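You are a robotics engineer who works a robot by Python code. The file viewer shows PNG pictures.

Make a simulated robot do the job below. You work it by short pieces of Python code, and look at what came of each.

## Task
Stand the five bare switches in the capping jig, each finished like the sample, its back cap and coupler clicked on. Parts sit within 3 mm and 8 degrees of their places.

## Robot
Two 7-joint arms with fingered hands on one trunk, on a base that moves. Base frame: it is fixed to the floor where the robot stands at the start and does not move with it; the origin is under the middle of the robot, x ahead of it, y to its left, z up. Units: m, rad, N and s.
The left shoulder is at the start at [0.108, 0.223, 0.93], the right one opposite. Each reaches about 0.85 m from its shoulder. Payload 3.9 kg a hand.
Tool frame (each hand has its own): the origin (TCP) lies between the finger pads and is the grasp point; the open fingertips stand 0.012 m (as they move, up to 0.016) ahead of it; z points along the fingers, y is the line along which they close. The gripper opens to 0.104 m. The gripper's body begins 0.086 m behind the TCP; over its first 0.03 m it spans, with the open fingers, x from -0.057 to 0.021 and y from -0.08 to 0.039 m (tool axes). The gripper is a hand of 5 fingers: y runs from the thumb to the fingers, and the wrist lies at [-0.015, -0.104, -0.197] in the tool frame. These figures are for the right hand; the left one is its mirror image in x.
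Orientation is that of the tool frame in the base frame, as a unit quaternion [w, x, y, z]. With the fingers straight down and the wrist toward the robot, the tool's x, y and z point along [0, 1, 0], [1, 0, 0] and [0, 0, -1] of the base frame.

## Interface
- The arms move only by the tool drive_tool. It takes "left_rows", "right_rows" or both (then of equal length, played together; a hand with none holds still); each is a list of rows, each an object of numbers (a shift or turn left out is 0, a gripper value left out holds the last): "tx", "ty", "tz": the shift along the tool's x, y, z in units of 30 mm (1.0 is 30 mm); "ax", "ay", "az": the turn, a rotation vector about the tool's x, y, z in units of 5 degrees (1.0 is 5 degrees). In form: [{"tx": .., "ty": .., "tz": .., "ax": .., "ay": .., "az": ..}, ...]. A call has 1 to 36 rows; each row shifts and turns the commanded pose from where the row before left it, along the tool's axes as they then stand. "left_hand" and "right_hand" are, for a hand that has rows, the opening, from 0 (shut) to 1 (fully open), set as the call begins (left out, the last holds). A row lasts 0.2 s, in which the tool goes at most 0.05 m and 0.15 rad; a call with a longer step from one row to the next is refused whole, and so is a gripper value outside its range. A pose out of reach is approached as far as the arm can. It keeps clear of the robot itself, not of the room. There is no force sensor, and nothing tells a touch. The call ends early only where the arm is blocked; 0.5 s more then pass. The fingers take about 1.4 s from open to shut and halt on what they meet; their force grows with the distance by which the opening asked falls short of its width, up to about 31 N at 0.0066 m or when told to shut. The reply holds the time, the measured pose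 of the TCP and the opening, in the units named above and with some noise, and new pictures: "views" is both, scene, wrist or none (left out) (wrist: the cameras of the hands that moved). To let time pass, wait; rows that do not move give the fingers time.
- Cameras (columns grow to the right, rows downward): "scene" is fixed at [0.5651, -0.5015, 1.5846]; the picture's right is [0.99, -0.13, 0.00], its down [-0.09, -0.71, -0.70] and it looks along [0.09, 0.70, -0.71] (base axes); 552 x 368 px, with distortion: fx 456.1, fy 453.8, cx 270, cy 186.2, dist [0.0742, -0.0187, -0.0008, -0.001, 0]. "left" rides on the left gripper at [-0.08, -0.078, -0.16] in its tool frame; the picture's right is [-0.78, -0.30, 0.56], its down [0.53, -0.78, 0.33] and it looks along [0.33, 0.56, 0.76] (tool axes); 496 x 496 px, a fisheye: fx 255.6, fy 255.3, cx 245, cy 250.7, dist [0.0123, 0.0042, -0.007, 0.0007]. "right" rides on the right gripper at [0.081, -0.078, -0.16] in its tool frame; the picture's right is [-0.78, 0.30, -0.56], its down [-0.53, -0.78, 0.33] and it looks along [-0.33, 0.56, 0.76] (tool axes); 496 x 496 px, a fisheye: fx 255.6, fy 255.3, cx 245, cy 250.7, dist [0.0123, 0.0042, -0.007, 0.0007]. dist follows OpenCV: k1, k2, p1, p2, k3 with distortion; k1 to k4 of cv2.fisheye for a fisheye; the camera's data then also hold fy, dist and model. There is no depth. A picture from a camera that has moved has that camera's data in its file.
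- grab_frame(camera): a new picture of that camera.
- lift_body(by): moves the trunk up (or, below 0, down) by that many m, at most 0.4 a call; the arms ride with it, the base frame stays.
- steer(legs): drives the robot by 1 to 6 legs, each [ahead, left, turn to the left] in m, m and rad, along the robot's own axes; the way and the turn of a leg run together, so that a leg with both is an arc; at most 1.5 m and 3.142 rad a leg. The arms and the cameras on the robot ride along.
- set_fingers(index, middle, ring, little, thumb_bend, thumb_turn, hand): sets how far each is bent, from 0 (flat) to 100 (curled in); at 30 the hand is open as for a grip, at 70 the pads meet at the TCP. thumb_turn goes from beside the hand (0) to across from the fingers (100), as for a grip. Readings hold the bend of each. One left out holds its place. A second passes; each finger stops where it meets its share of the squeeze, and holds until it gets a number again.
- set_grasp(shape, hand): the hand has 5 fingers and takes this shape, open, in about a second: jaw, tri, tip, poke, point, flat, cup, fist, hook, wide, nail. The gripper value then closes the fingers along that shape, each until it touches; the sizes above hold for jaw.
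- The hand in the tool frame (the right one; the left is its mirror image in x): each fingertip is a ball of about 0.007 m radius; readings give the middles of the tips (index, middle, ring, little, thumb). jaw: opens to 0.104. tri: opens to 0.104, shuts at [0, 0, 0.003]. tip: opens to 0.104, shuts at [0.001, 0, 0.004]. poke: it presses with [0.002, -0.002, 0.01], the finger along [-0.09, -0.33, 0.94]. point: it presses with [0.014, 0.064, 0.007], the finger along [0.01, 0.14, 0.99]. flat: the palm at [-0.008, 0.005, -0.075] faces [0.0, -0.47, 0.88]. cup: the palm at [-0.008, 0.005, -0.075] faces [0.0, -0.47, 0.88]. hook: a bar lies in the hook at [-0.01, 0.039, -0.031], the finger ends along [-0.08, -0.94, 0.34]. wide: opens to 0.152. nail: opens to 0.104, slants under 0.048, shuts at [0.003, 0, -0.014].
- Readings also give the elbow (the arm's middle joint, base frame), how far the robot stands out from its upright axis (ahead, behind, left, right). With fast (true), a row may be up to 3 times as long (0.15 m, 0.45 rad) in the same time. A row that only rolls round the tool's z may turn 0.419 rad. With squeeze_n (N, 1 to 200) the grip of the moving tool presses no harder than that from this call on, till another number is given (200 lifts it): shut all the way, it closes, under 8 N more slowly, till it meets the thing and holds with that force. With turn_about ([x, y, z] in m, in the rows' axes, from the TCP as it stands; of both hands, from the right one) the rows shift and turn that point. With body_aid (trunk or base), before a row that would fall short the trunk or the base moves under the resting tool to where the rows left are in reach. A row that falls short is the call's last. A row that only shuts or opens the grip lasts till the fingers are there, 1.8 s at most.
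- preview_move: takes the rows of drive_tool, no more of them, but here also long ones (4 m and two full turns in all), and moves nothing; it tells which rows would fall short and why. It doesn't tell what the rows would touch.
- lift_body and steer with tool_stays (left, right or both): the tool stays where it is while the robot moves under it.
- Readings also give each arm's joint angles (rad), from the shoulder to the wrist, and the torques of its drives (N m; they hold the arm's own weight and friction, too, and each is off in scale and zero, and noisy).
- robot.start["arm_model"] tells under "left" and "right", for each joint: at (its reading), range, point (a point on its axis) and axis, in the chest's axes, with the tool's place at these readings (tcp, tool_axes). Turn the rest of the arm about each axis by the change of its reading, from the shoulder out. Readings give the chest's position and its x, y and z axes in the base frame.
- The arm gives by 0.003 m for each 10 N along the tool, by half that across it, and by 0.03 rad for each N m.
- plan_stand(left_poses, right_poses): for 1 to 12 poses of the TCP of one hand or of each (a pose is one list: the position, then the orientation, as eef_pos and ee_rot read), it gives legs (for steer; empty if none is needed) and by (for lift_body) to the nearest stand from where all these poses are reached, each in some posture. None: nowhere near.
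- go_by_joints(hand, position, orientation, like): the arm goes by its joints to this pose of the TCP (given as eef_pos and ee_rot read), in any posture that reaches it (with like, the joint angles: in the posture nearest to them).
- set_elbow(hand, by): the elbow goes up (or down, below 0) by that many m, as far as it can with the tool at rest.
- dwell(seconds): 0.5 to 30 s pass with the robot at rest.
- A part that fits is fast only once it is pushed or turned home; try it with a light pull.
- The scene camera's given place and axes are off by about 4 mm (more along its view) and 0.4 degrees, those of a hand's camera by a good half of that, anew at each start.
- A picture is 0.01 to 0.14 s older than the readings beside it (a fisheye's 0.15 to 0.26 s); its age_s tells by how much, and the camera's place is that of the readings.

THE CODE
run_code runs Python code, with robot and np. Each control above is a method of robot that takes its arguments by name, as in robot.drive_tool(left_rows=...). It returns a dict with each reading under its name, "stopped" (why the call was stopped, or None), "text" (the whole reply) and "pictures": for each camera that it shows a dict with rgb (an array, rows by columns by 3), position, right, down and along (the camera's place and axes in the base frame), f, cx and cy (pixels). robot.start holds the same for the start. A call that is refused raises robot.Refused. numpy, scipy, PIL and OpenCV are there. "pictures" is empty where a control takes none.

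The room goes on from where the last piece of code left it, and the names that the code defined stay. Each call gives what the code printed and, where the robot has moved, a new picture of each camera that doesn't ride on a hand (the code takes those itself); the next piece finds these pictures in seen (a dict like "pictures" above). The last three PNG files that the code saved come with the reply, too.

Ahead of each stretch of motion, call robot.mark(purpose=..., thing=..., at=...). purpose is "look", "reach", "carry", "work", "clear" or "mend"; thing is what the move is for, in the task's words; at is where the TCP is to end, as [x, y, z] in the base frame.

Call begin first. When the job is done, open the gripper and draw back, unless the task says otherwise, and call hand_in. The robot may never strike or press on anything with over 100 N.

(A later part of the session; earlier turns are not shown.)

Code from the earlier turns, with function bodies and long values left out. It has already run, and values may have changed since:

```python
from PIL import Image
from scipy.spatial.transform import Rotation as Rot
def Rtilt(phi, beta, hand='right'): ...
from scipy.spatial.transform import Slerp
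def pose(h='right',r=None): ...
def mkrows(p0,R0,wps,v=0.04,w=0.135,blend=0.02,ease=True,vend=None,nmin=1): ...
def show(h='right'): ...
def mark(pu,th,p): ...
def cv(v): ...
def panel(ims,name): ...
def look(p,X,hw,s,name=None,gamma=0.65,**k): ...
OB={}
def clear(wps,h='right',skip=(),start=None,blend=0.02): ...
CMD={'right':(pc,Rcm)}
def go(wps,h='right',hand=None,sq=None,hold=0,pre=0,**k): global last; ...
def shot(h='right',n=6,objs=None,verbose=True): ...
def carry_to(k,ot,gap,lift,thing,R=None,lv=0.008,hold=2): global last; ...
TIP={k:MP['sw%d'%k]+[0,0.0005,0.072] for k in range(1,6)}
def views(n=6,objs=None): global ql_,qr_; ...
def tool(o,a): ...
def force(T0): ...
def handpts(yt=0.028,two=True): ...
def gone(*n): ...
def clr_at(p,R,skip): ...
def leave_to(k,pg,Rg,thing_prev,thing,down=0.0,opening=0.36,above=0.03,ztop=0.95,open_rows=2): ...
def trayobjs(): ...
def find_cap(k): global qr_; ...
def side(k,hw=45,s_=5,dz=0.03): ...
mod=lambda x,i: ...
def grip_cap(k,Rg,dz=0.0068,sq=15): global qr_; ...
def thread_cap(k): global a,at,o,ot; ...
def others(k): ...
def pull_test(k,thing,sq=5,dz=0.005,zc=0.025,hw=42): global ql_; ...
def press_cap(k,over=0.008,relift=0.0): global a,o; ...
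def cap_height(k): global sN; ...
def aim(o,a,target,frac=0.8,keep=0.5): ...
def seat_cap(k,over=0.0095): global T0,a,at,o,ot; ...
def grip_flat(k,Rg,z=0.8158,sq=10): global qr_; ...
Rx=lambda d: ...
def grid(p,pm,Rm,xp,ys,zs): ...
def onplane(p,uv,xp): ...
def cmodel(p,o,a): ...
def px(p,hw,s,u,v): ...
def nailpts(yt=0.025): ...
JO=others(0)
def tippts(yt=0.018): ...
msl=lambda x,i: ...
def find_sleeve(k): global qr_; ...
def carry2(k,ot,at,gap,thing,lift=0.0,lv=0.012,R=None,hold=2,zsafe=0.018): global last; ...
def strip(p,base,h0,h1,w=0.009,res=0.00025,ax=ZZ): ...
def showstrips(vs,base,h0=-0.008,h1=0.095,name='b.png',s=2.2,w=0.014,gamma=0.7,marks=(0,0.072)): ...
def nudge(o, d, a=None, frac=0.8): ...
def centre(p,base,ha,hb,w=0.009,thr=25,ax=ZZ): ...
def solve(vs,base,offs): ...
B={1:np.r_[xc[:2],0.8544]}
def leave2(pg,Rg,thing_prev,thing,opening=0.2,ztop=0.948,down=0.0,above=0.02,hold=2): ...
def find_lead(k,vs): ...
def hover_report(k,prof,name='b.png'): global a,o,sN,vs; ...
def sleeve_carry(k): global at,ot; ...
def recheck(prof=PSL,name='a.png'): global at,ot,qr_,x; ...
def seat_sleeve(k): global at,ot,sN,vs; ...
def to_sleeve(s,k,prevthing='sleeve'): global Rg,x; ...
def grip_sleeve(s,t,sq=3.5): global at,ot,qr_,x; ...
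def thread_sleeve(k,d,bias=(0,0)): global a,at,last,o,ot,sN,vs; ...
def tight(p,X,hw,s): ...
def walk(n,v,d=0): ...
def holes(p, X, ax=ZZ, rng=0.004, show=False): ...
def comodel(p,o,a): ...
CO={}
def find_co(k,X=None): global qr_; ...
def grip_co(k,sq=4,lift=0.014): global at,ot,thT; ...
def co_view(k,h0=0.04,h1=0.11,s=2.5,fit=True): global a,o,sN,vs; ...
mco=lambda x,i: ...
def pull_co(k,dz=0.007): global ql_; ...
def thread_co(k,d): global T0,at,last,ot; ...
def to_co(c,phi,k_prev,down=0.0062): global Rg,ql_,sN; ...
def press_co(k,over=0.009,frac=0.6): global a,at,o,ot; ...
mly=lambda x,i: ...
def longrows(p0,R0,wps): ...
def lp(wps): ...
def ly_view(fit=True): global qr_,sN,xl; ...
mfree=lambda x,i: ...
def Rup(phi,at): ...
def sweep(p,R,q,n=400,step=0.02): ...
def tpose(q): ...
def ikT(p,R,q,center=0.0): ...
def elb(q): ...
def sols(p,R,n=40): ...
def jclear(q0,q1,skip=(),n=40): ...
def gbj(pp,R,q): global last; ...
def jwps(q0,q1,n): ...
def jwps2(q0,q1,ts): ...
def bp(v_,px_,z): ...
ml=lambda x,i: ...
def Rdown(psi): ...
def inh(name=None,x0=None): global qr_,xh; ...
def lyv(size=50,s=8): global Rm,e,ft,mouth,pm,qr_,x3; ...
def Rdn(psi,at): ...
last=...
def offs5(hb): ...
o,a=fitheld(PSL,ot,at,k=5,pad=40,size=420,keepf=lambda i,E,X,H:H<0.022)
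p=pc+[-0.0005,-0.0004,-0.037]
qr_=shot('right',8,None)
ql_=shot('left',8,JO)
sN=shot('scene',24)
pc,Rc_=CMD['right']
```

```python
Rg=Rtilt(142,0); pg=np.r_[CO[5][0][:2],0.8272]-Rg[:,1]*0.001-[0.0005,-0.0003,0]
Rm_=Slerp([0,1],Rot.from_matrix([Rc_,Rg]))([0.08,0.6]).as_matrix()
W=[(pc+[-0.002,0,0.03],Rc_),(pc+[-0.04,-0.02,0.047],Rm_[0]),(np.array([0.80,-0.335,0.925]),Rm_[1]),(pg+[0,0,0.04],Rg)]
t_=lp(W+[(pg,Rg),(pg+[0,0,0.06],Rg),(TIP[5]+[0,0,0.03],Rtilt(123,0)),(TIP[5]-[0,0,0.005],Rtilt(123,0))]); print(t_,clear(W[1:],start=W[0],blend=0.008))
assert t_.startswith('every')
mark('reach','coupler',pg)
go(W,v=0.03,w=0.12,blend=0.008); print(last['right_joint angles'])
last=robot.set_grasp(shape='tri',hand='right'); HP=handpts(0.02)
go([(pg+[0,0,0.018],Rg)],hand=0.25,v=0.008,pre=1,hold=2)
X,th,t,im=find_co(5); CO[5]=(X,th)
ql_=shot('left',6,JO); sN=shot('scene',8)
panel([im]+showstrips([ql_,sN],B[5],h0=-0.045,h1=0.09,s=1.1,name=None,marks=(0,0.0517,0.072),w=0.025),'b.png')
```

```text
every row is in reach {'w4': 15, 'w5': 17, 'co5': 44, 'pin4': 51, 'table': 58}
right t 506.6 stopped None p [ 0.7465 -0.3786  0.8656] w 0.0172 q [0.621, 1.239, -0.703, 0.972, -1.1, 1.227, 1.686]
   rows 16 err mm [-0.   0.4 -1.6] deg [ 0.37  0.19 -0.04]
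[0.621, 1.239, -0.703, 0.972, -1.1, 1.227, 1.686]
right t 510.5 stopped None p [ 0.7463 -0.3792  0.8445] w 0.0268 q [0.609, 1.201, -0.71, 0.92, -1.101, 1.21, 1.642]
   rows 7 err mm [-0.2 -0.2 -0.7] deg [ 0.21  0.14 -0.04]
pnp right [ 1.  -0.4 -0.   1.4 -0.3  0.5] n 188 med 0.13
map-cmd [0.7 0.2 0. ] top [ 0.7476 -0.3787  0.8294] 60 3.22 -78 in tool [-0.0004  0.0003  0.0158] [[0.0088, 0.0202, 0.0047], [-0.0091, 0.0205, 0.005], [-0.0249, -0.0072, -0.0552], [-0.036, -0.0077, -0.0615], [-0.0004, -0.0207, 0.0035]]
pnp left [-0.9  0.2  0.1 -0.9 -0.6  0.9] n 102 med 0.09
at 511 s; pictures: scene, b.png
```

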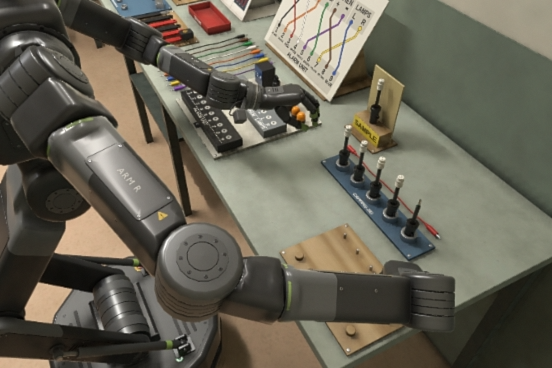

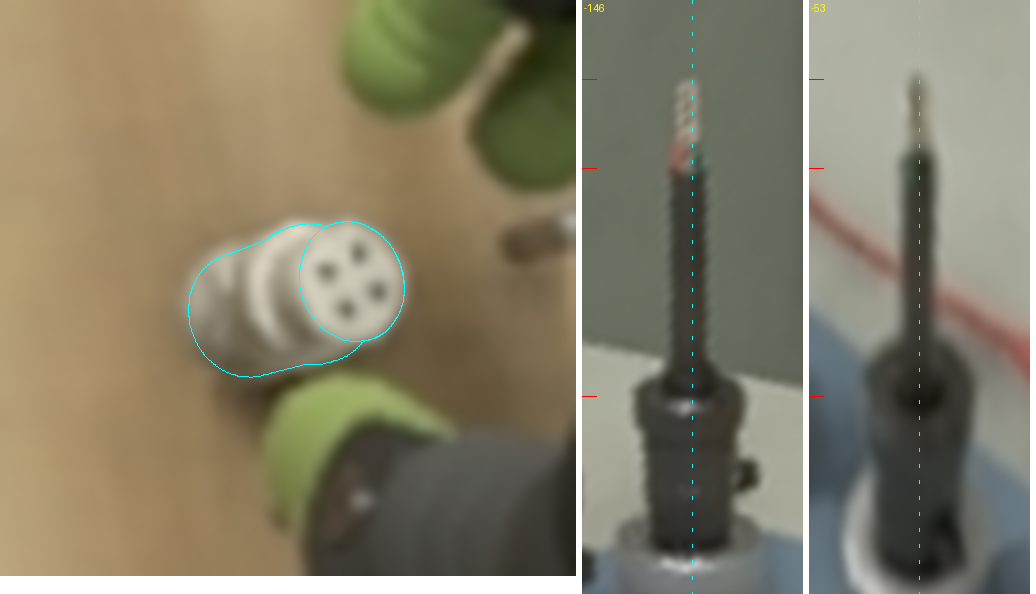

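```python
pc,Rc_=CMD['right']; p=pc+Rc_@[t[0],t[1]-0.0011,0]-[0.0005,0.0002,t[2]+0.0015]
print(clr_at(p,Rc_,('co5',))); mark('reach','coupler',p)
go([(p,Rc_)],v=0.007,hold=1); X,th,t,im=find_co(5)
if abs(t[2]+0.001)<0.002 and np.hypot(t[0],t[1])<0.003: grip_co(5)
else: im.save('a.png')
```

```text
{'pin5': 12, 'table': 16, 'pin4': 28, 'peg5': 45, 'pin3': 63}
right t 511.8 stopped None p [ 0.746  -0.3788  0.8258] w 0.0268 q [0.602, 1.166, -0.714, 0.869, -1.101, 1.201, 1.602]
   rows 5 err mm [ 0.2  1.3 -2.1] deg [ 0.31  0.09 -0.04]
pnp right [ 1.4 -0.1 -0.3  0.1 -0.8 -0.2] n 182 med 0.11
map-cmd [ 1.   1.  -1.1] top [ 0.7476 -0.3786  0.8294] 61 3.1 -87 in tool [-0.0003  0.0009 -0.0026] [[0.0088, 0.0202, 0.0047], [-0.0091, 0.0205, 0.005], [-0.0249, -0.0072, -0.0552], [-0.036, -0.0077, -0.0615], [-0.0004, -0.0207, 0.0035]]
right t 513.3 stopped None p [ 0.7461 -0.3788  0.8261] w 0.0068 q [0.602, 1.166, -0.714, 0.871, -1.101, 1.201, 1.602]
   rows 2 err mm [ 0.3  1.3 -1.8] deg [ 0.31  0.09 -0.04]
pnp right [ 1.1  0.6 -0.5 -0.9 -0.6 -1.1] n 185 med 0.11
map-cmd [ 0.7  0.1 -1.1] top [ 0.7473 -0.3787  0.8294] 61 3.17 -74 in tool [ 0.0002  0.0015 -0.0026] [[0.0095, 0.0099, 0.0042], [-0.0088, 0.0101, 0.0042], [-0.025, -0.007, -0.0575], [-0.0357, -0.0081, -0.0651], [0.0, -0.0123, 0.0027]]
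span 0.0223
right t 514.5 stopped None p [ 0.7471 -0.3798  0.8409] w 0.0071 q [0.606, 1.197, -0.712, 0.915, -1.1, 1.206, 1.637]
   rows 5 err mm [ 1.3  0.3 -1. ] deg [ 0.21  0.14 -0.04]
pnp right [-0.6 -0.1  0.3  0.  -1.   0.2] n 188 med 0.1
map-cmd [ 0.8  0.7 -1.6] top [ 0.747  -0.3783  0.8434] 62 3.12 -72 in tool [ 0.0004  0.0011 -0.0031] [[0.0095, 0.0099, 0.0042], [-0.0088, 0.0101, 0.0042], [-0.0253, -0.0061, -0.0627], [-0.0353, -0.0062, -0.0681], [0.0, -0.0123, 0.0027]]
holes vs heading 9.844377693091474 -> place at 125.15562230690853
at 515 s; pictures: scene, a.png
```

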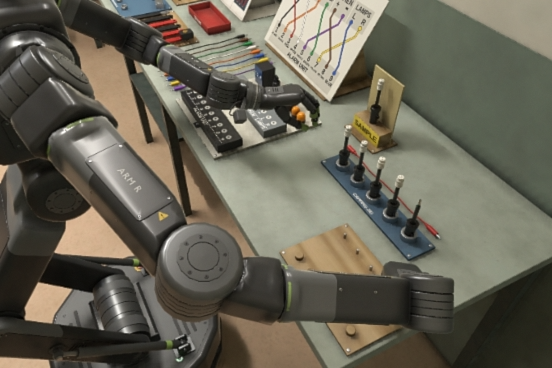

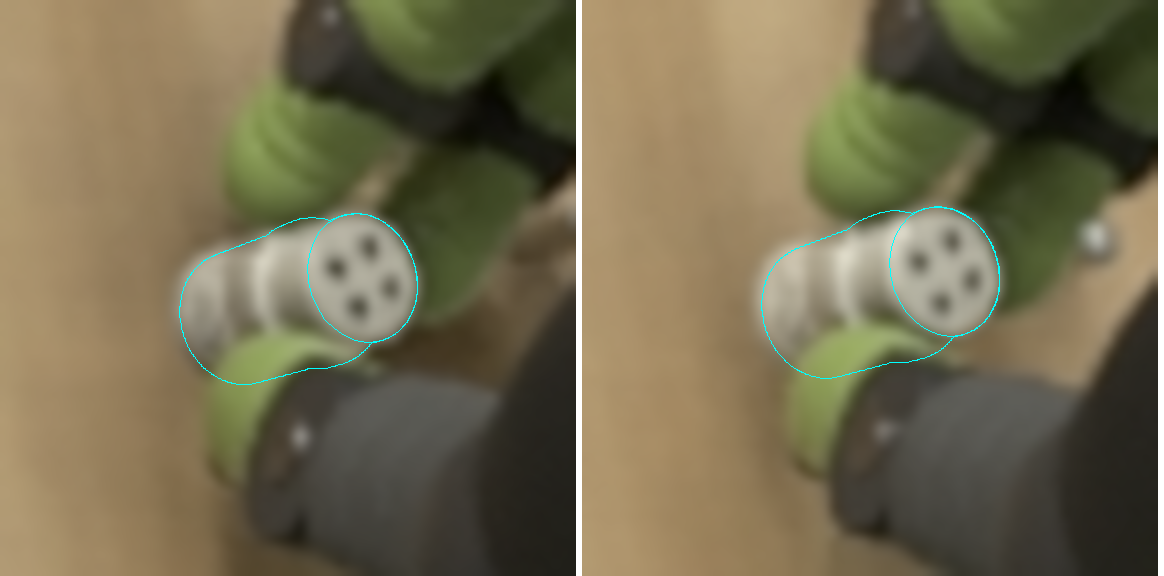

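```python
ot=np.array([0.0002,0.0014,0.021]); at=np.array([0,0,-1.]); HP=handpts(0.013)
carry2(5,ot,at,0.0035,'coupler',lift=0.012,lv=0.016,R=Rtilt(125,0)); co_view(5)
```

```text
{'w5': 14, 'pin5': 30, 'w4': 34, 'table': 42, 'pin4': 48}
10 ['every row is in reach']
right t 517.4 stopped None p [ 0.9048 -0.2553  0.9506] w 0.0074 q [1.063, 0.948, -0.838, 1.025, -1.562, 1.154, 2.417]
err [-0.3  0.8  0.2] [[0.0095, 0.0099, 0.0042], [-0.0088, 0.0101, 0.0042], [-0.0253, -0.0061, -0.0627], [-0.0353, -0.0062, -0.0681], [0.0, -0.0123, 0.0027]]
pnp right [ 0.1 -0.5 -0.   0.4  0.7 -0.4] n 180 med 0.12
pnp left [-0.8  0.2  0.2 -1.  -0.6  1.1] n 101 med 0.09
fit [ 0.9067 -0.2536  0.9287 -0.0099 -0.002 ] sd [ 0.15  0.11  0.15 12.93  7.04] n [37, 30] med 0.19
in tool [0.0001 0.002  0.0222] [ 0.0098 -0.0086 -0.9999] tilt deg [-0.6 -0.1] ('to tip mm', array([-0.4,  1.6,  2.3]))
model bottom - tip [-1.   1.3  3.5]
top-B [-0.5  1.2 99.1] holes 43 -87
at 517 s; pictures: scene, a.png, b.png
```

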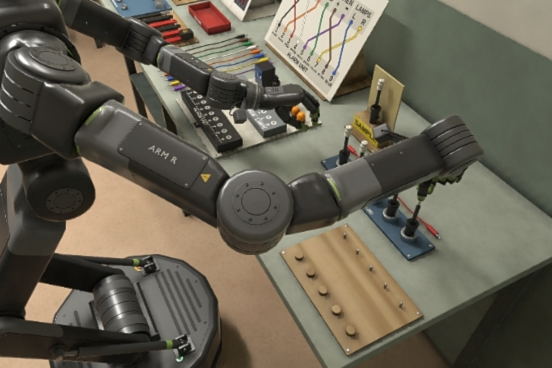

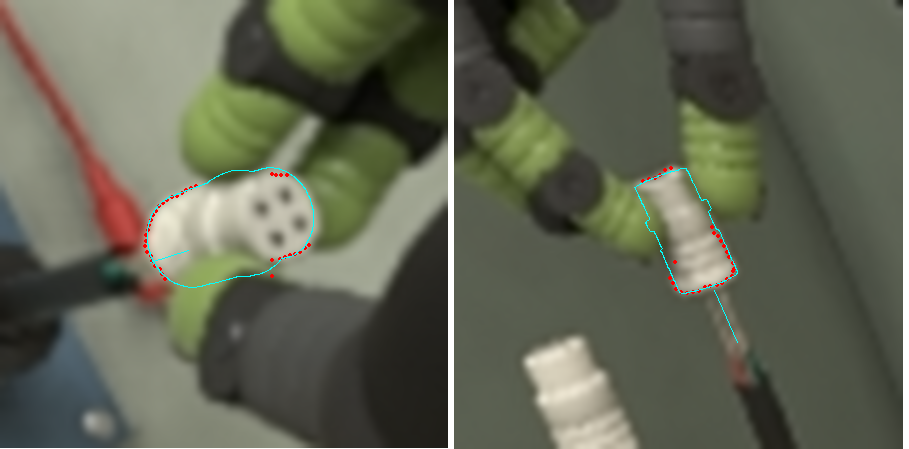

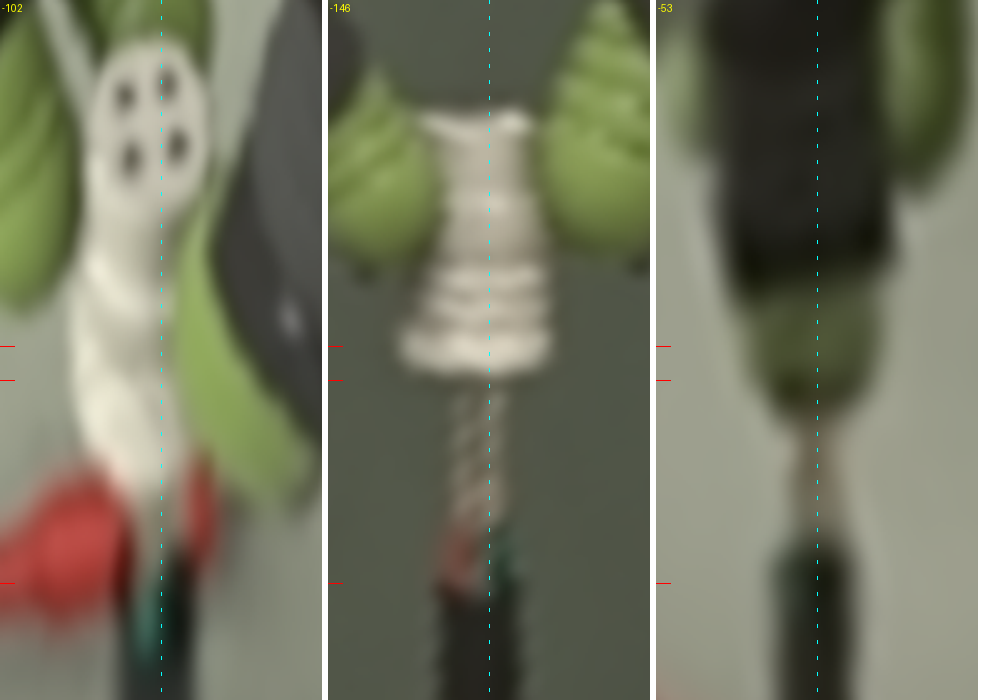

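```python
thread_co(5,[0.0,0.0012])
```

```text
right t 519.1 stopped None p [ 0.9062 -0.2579  0.9376] w 0.0074 q [1.04, 0.941, -0.838, 1.002, -1.555, 1.131, 2.391]
err [ 1.1 -0.6  1. ] [-1.6 -0.2  1. ] [[0.0095, 0.0099, 0.0042], [-0.0088, 0.0101, 0.0042], [-0.0253, -0.0061, -0.0627], [-0.0353, -0.0062, -0.0681], [0.0, -0.0123, 0.0027]]
pnp right [-1.1 -0.3 -0.   0.2 -1.7  0.9] n 176 med 0.19
pnp left [-0.8  0.3  0.1 -1.  -0.5  1. ] n 100 med 0.1
fit [ 0.9066 -0.2555  0.9149 -0.0311 -0.0002] sd [ 0.15  0.1   0.18 15.57  7.43] n [35, 26] med 0.19
in tool [0.0003 0.0019 0.022 ] [ 0.024  -0.0253 -0.9994] tilt deg [-1.8 -0. ] ('to tip mm', array([ -0.5,  -0.3, -11.5]))
model bottom - tip [ -0.3  -0.5 -11.8]
top-B [ 0.5 -0.9 83.8] holes 44 -89
at 519 s; pictures: scene, a.png, b.png
```

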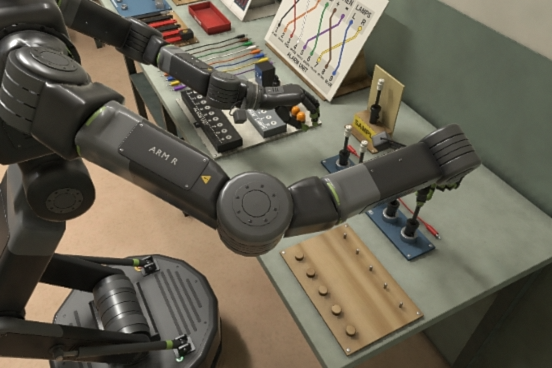

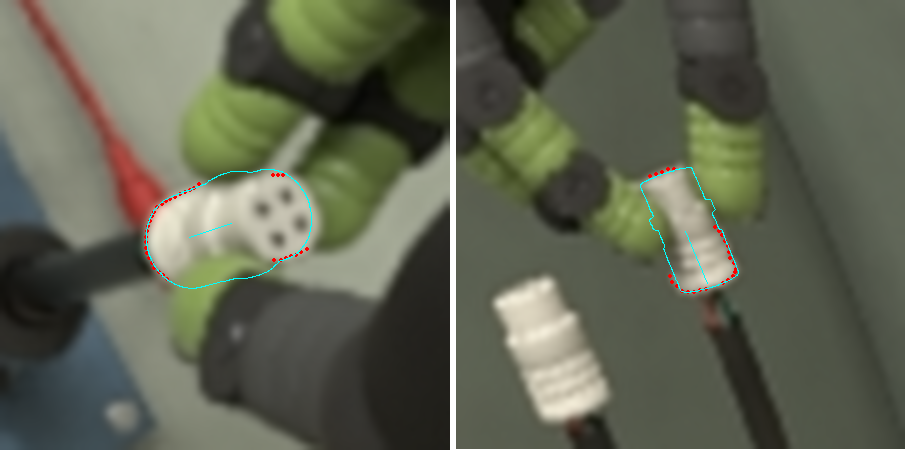

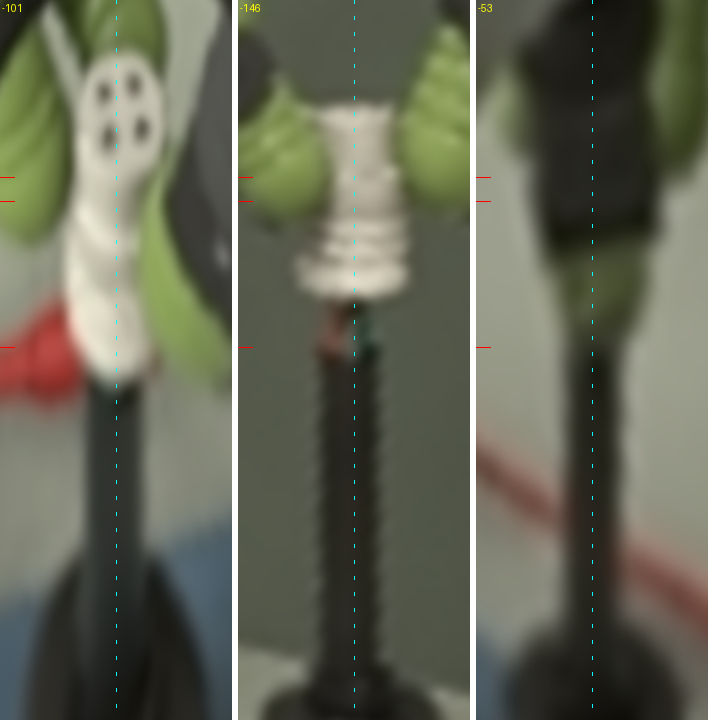

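```python
o=np.r_[B[5][:2]+[0.0001,-0.0005],o[2]]; a=np.array([0,0,1.0])
press_co(5,over=0.0098,frac=0)
```

```text
right t 521.0 stopped None p [ 0.9067 -0.2558  0.9298] w 0.0068 q [1.026, 0.929, -0.834, 0.986, -1.55, 1.11, 2.372]
   rows 9 err mm [1.9 1.4 7.4] deg [ 0.45 -0.35  0.11]
[ 0.4 -0.2 13.3] [[0.008, 0.0103, 0.0036], [-0.0091, 0.0089, 0.0039], [-0.025, -0.0044, -0.0652], [-0.0364, -0.006, -0.0722], [0.0, -0.0112, 0.0027]]
pnp right [-0.1 -0.  -0.2 -1.3  0.4 -0.2] n 172 med 0.19
pnp left [-0.7  0.3  0.2 -1.8 -1.   0.7] n 102 med 0.11
fit [ 0.9073 -0.2543  0.91   -0.0182  0.0098] sd [ 0.15  0.1   0.16 13.24  7.21] n [28, 24] med 0.14
in tool [0.0009 0.0015 0.0199] [ 0.0207 -0.0006 -0.9998] tilt deg [-1.   0.6] ('to tip mm', array([  0.2,   0.8, -16.4]))
model bottom - tip [  1.1   0.1 -17.5]
top-B [ 2.2  0.2 78.1] holes 45 -91
coupler over switch [ 0.6  1.1 55.6]
at 521 s; pictures: scene, a.png, b.png
```

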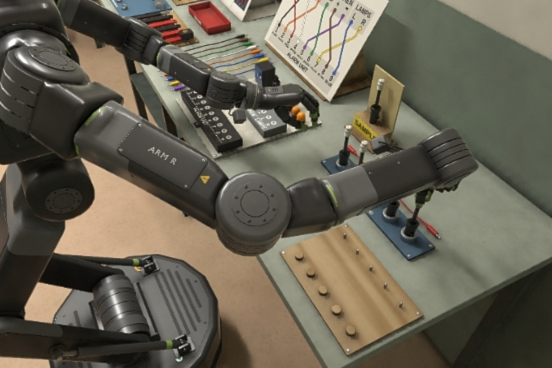

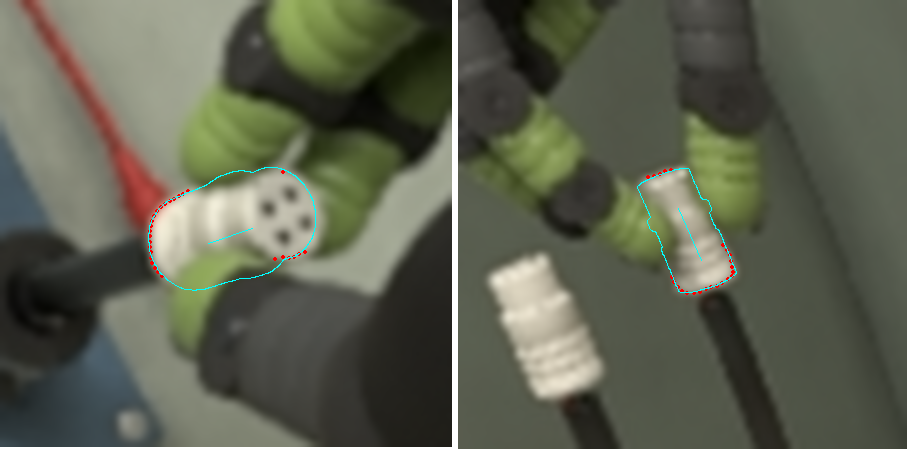

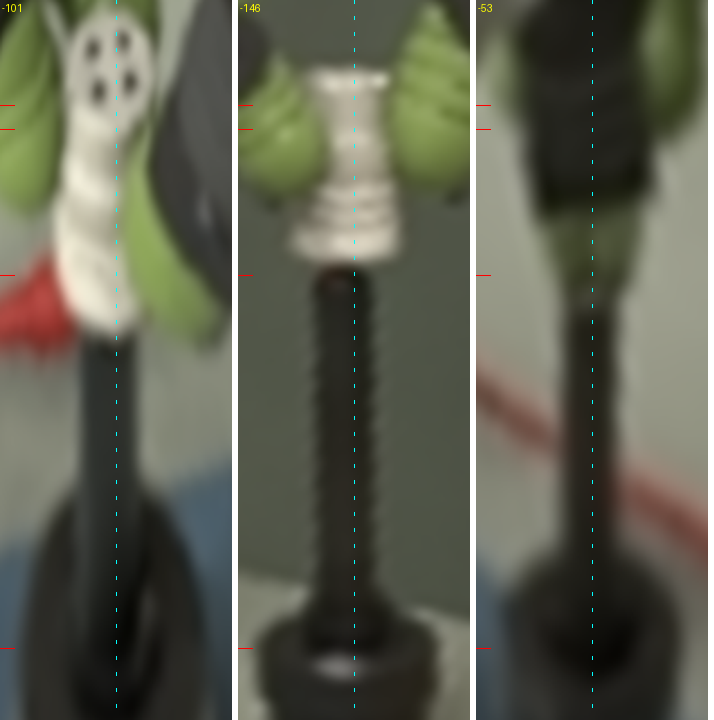

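```python
pull_co(5,0.006)
```

```text
right t 522.5 stopped None p [ 0.9051 -0.2571  0.9353] w 0.0059 q [1.04, 0.937, -0.838, 1.002, -1.557, 1.129, 2.393]
   rows 7 err mm [ 0.3  0.1 -0.5] deg [ 0.23  0.11 -0.  ]
[[0.0089, 0.0101, 0.0048], [-0.0092, 0.0086, 0.0037], [-0.025, -0.0044, -0.0652], [-0.0366, -0.0063, -0.0699], [0.0002, -0.0119, 0.0039]]
pnp left [-0.7  0.2  0.2 -1.3 -1.9 -0.5] n 102 med 0.09
at 523 s; pictures: scene, b.png
```

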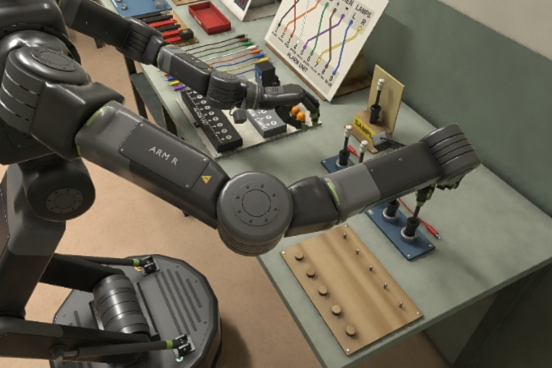

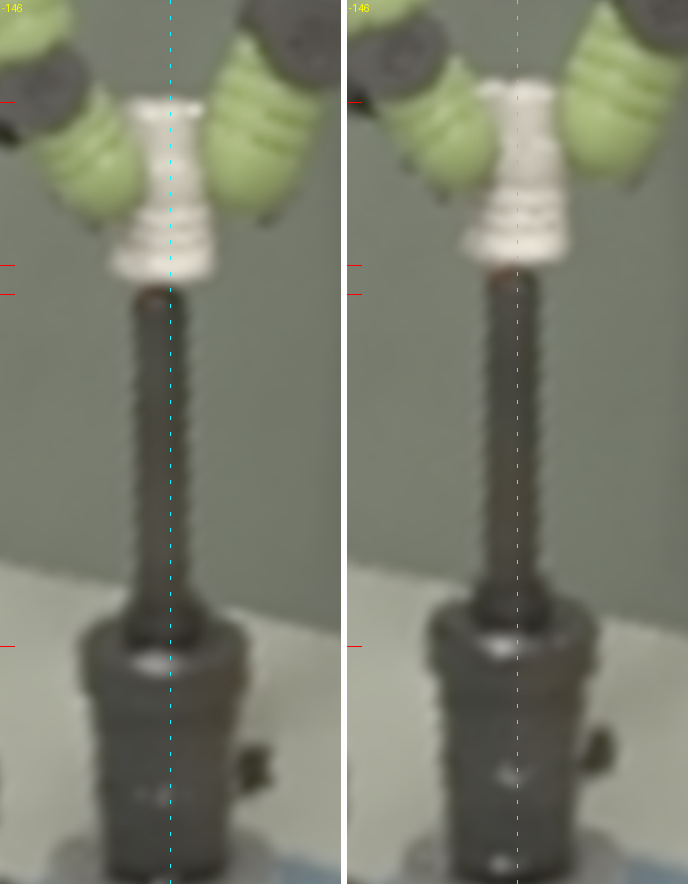

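```python
pc,Rc_=CMD['right']; p=pc-[0,0,0.0042]
mark('work','coupler',p); go([(p,Rc_)],nmin=2)
up=np.r_[p[:2],0.975]; back=up+[-0.05,-0.01,0.02]
mark('clear','coupler',back); go([],hand=0.3,hold=1)
OB['w5']=(B[5][0],B[5][1],0.0075,0.935); HP=handpts(0.024); W=[(up,Rc_),(back,Rc_)]; print(clear(W[1:],start=W[0]),lp(W))
go(W,v=0.025,blend=0.01,hold=2)
views(12); sN=shot('scene',16)
SB=np.array([1.05,0.065,0.8544])
rowL=[showstrips([ql_],B[k],h0=-0.05,h1=0.092,s=1.3,name=None,marks=(0,0.0517,0.056,0.08),w=0.024,gamma=0.6)[0] for k in range(1,6)]
panel(rowL,'a.png')
rowS=[showstrips([qr_],B[k],h0=-0.06,h1=0.10,s=1.1,name=None,marks=(0,0.0517,0.056,0.08),w=0.026,gamma=0.6)[0] for k in range(1,6)]
panel(rowS,'b.png')
panel([Image.fromarray(np.clip(qr_['rgb'],0,255).astype(np.uint8)).resize((744,744)),Image.fromarray(np.clip(ql_['rgb'],0,255).astype(np.uint8)).resize((744,744))],'c.png')
```

```text
right t 523.4 stopped None p [ 0.9061 -0.2575  0.9318] w 0.0059 q [1.035, 0.935, -0.838, 0.998, -1.555, 1.122, 2.388]
   rows 2 err mm [ 1.3 -0.3  0.2] deg [ 0.23  0.11 -0.  ]
right t 525.2 stopped None p [ 0.9061 -0.258   0.9315] w 0.029 q [1.035, 0.934, -0.838, 0.993, -1.555, 1.122, 2.384]
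   rows 1 err mm [ 1.3 -0.8 -0.1] deg [ 0.23  0.11 -0.  ]
{'w5': 32, 'w4': 43, 'w3': 96, 'sw5': 106, 'sw4': 109} every row is in reach
right t 527.4 stopped None p [ 0.8553 -0.2677  0.9942] w 0.029 q [1.016, 1.138, -0.801, 1.276, -1.499, 1.192, 2.524]
   rows 7 err mm [ 0.5 -0.5 -0.8] deg [ 0.23  0.11 -0.  ]
pnp right [ 0.4 -0.3 -0.8  3.5  0.2 -1.7] n 239 med 0.1
pnp left [-0.8  0.2  0.1 -1.2 -1.7 -0.6] n 102 med 0.08
at 527 s; pictures: scene, a.png, b.png, c.png
```

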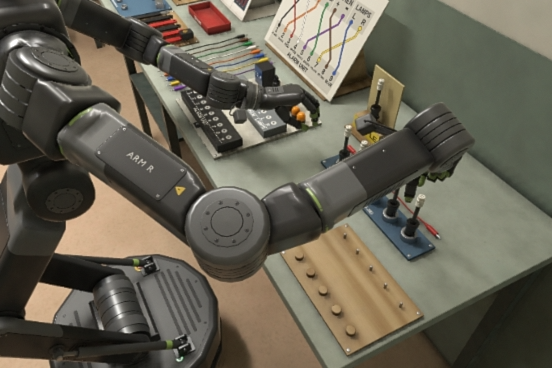

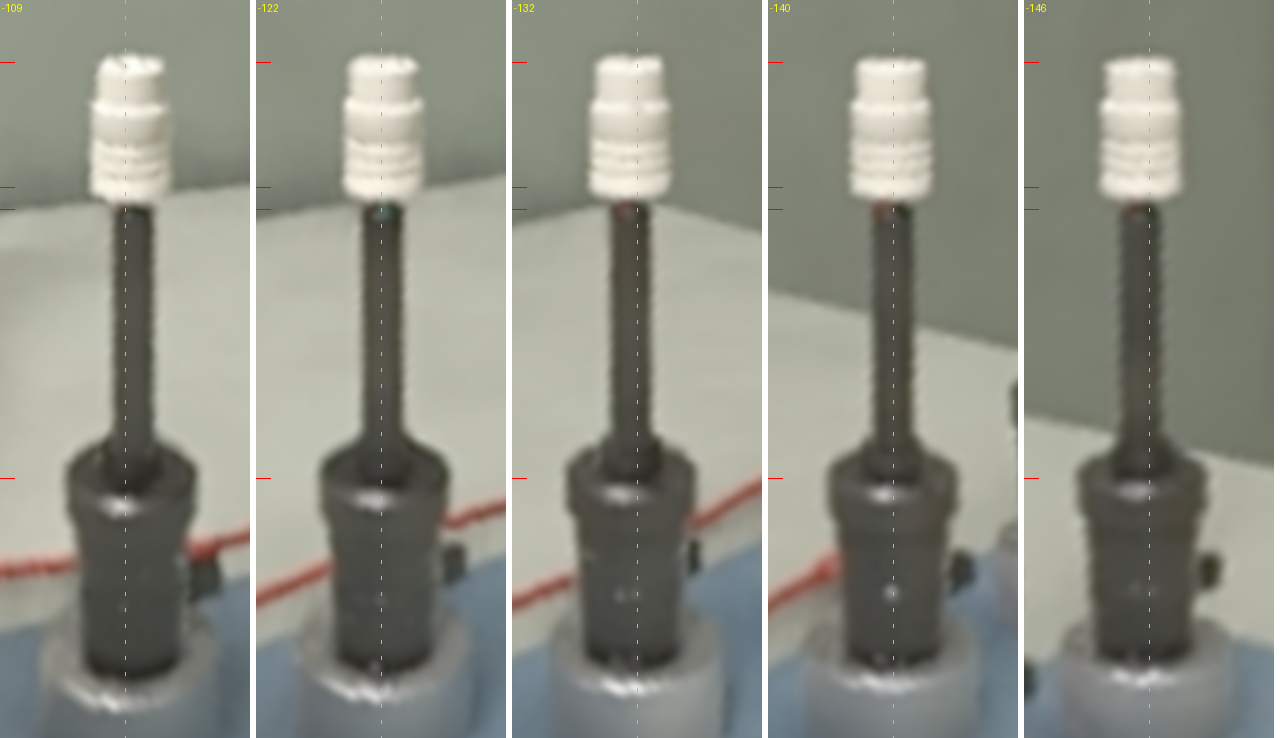

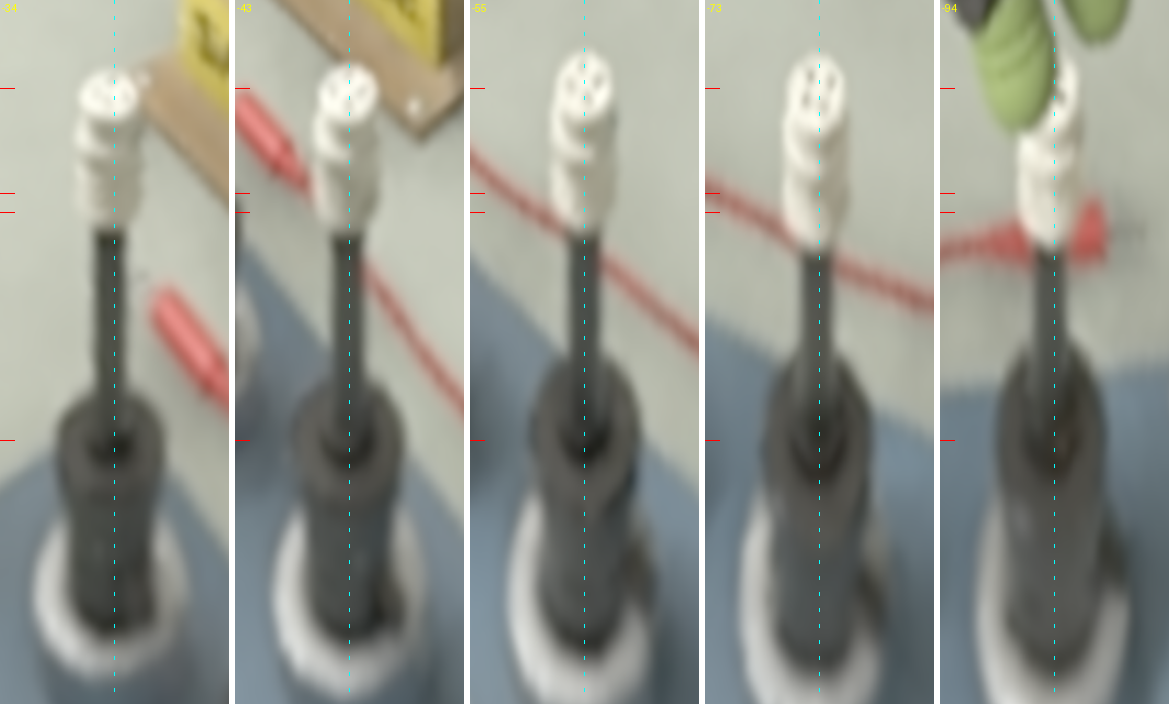

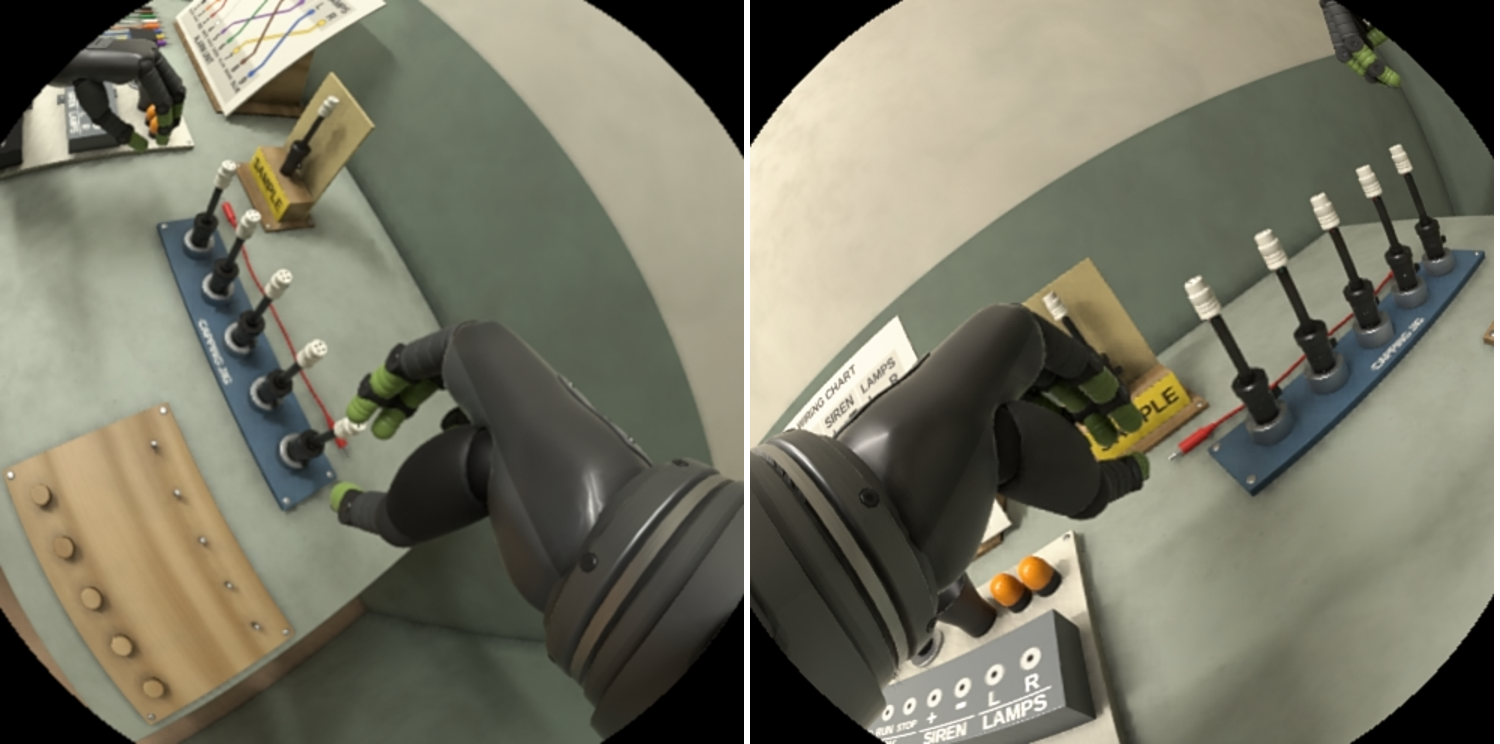

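```python
pr,Rr=CMD['right']; pl,Rl=CMD['left']; print(pl,pose('left')[0],Rl.round(2))
WR=[(pr+[-0.11,-0.01,0.02],Rr)]; WL=[(pl+[-0.025,0,0.05],Rl),(pl+[-0.10,0.0,0.11],Rl)]
rr=mkrows(pr,Rr,WR,v=0.022); rl=mkrows(pl,Rl,WL,v=0.028)
n=max(len(rr),len(rl)); rr+=[{'tx':0.0}]*(n-len(rr)); rl+=[{'tx':0.0}]*(n-len(rl))
HP=handpts(0.06,two=False); print(clear(WR), clear(WL,h='left',start=(pl,Rl)))
r=robot.preview_move(left_rows=rl,right_rows=rr); print(r['text'][:200])
if r['text'].startswith('every'):
    mark('clear','finished switches',WR[-1][0])
    last=robot.drive_tool(left_rows=rl,right_rows=rr,left_hand=1.0,right_hand=1.0,squeeze_n=200); CMD['right']=WR[-1]; CMD['left']=WL[-1]; show('right'); show('left')
    sN=shot('scene',12); Image.fromarray(np.clip(sN['rgb'],0,255).astype(np.uint8)).crop((150,20,510,368)).resize((1080,1044),Image.LANCZOS).save('a.png')
    views(6); panel([Image.fromarray(np.clip(qr_['rgb'],0,255).astype(np.uint8)).resize((744,744)),Image.fromarray(np.clip(ql_['rgb'],0,255).astype(np.uint8)).resize((744,744))],'c.png')
```

```text
[0.8626 0.084  0.8969] [0.8615 0.0816 0.8969] [[ 0.36  0.76  0.53]
 [ 0.93 -0.24 -0.28]
 [-0.09  0.6  -0.8 ]]
{'w5': 50, 'w4': 55, 'w3': 100, 'sw5': 125, 'sw4': 127} {'table': 49, 'w1': 57, 'sample': 58, 'grey': 61, 'sw1': 85}
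every row is in reach
left fingertips at the last pose, as now bent (base frame): [[0.699, 0.333, 1.012], [0.7, 0.35, 1.011], [0.698, 0.366, 1.013], [0.693, 0.383, 1.022], [0.679, 0.338, 0.998]]
right
right t 529.8 stopped None p [ 0.7423 -0.2782  1.0143] w 0.1027 q [0.775, 1.573, -0.784, 1.691, -1.23, 0.99, 2.555]
left t 529.8 stopped None p [0.7618 0.0819 1.0071] w 0.0992 q [0.894, 0.255, -1.346, 2.082, -0.209, -1.36, 1.257]
pnp right [ 0.2 -0.4 -0.3  3.7 -0.6 -2.3] n 203 med 0.12
pnp left [-0.3  0.4 -0.7 -1.  -0.5  0.7] n 106 med 0.12
at 530 s; pictures: scene, a.png, c.png
```

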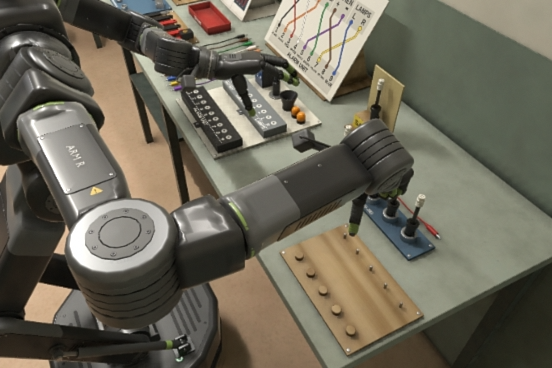

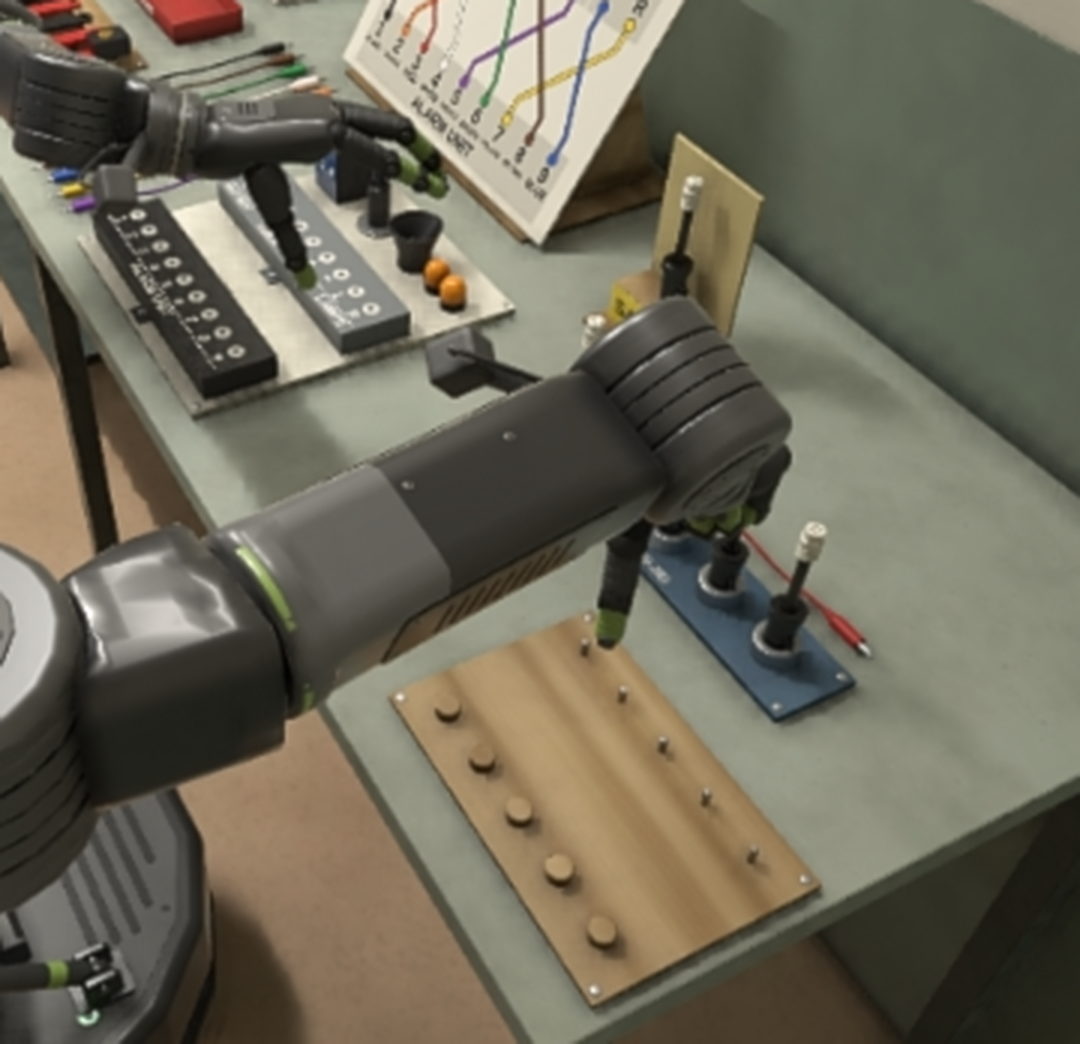

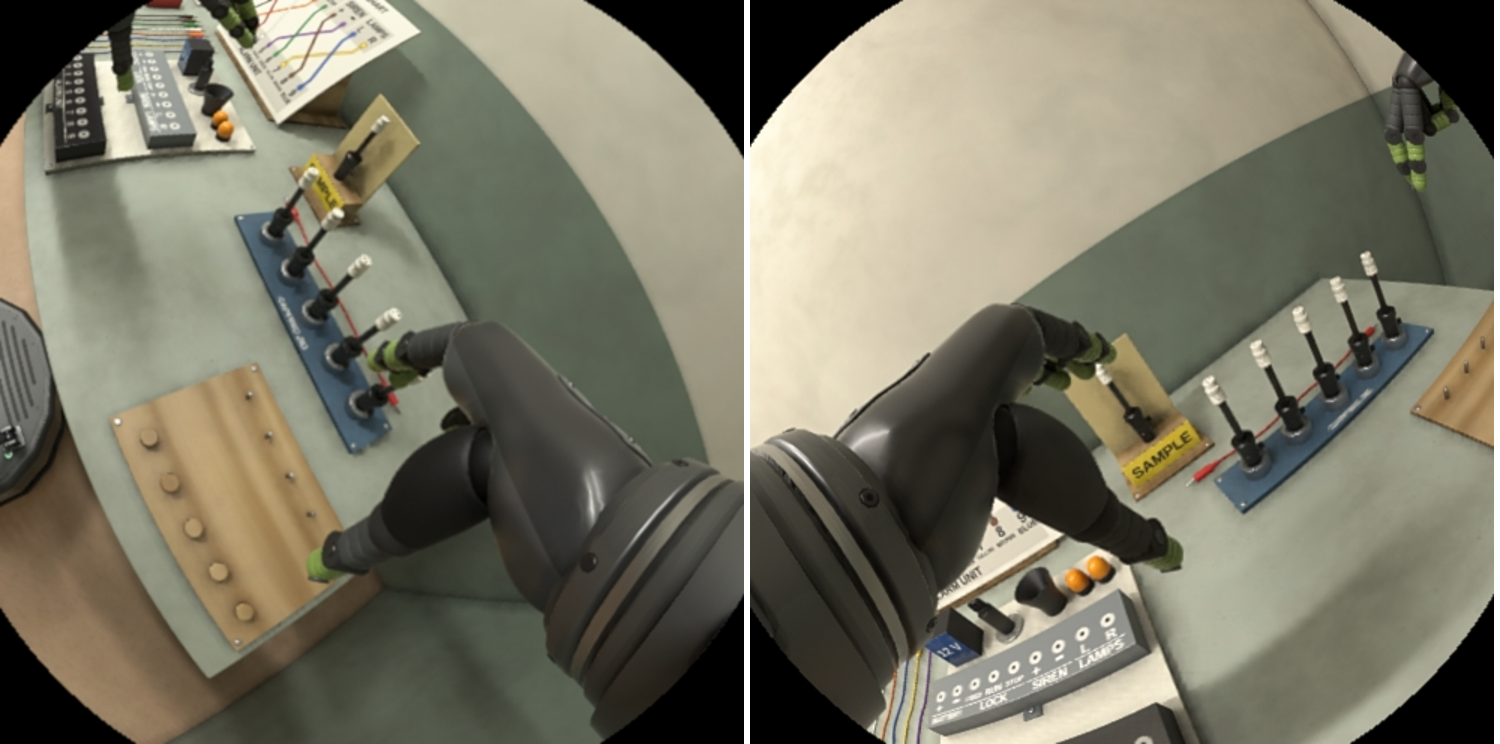

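Request:
hand_in()

```text
Handed in.
```

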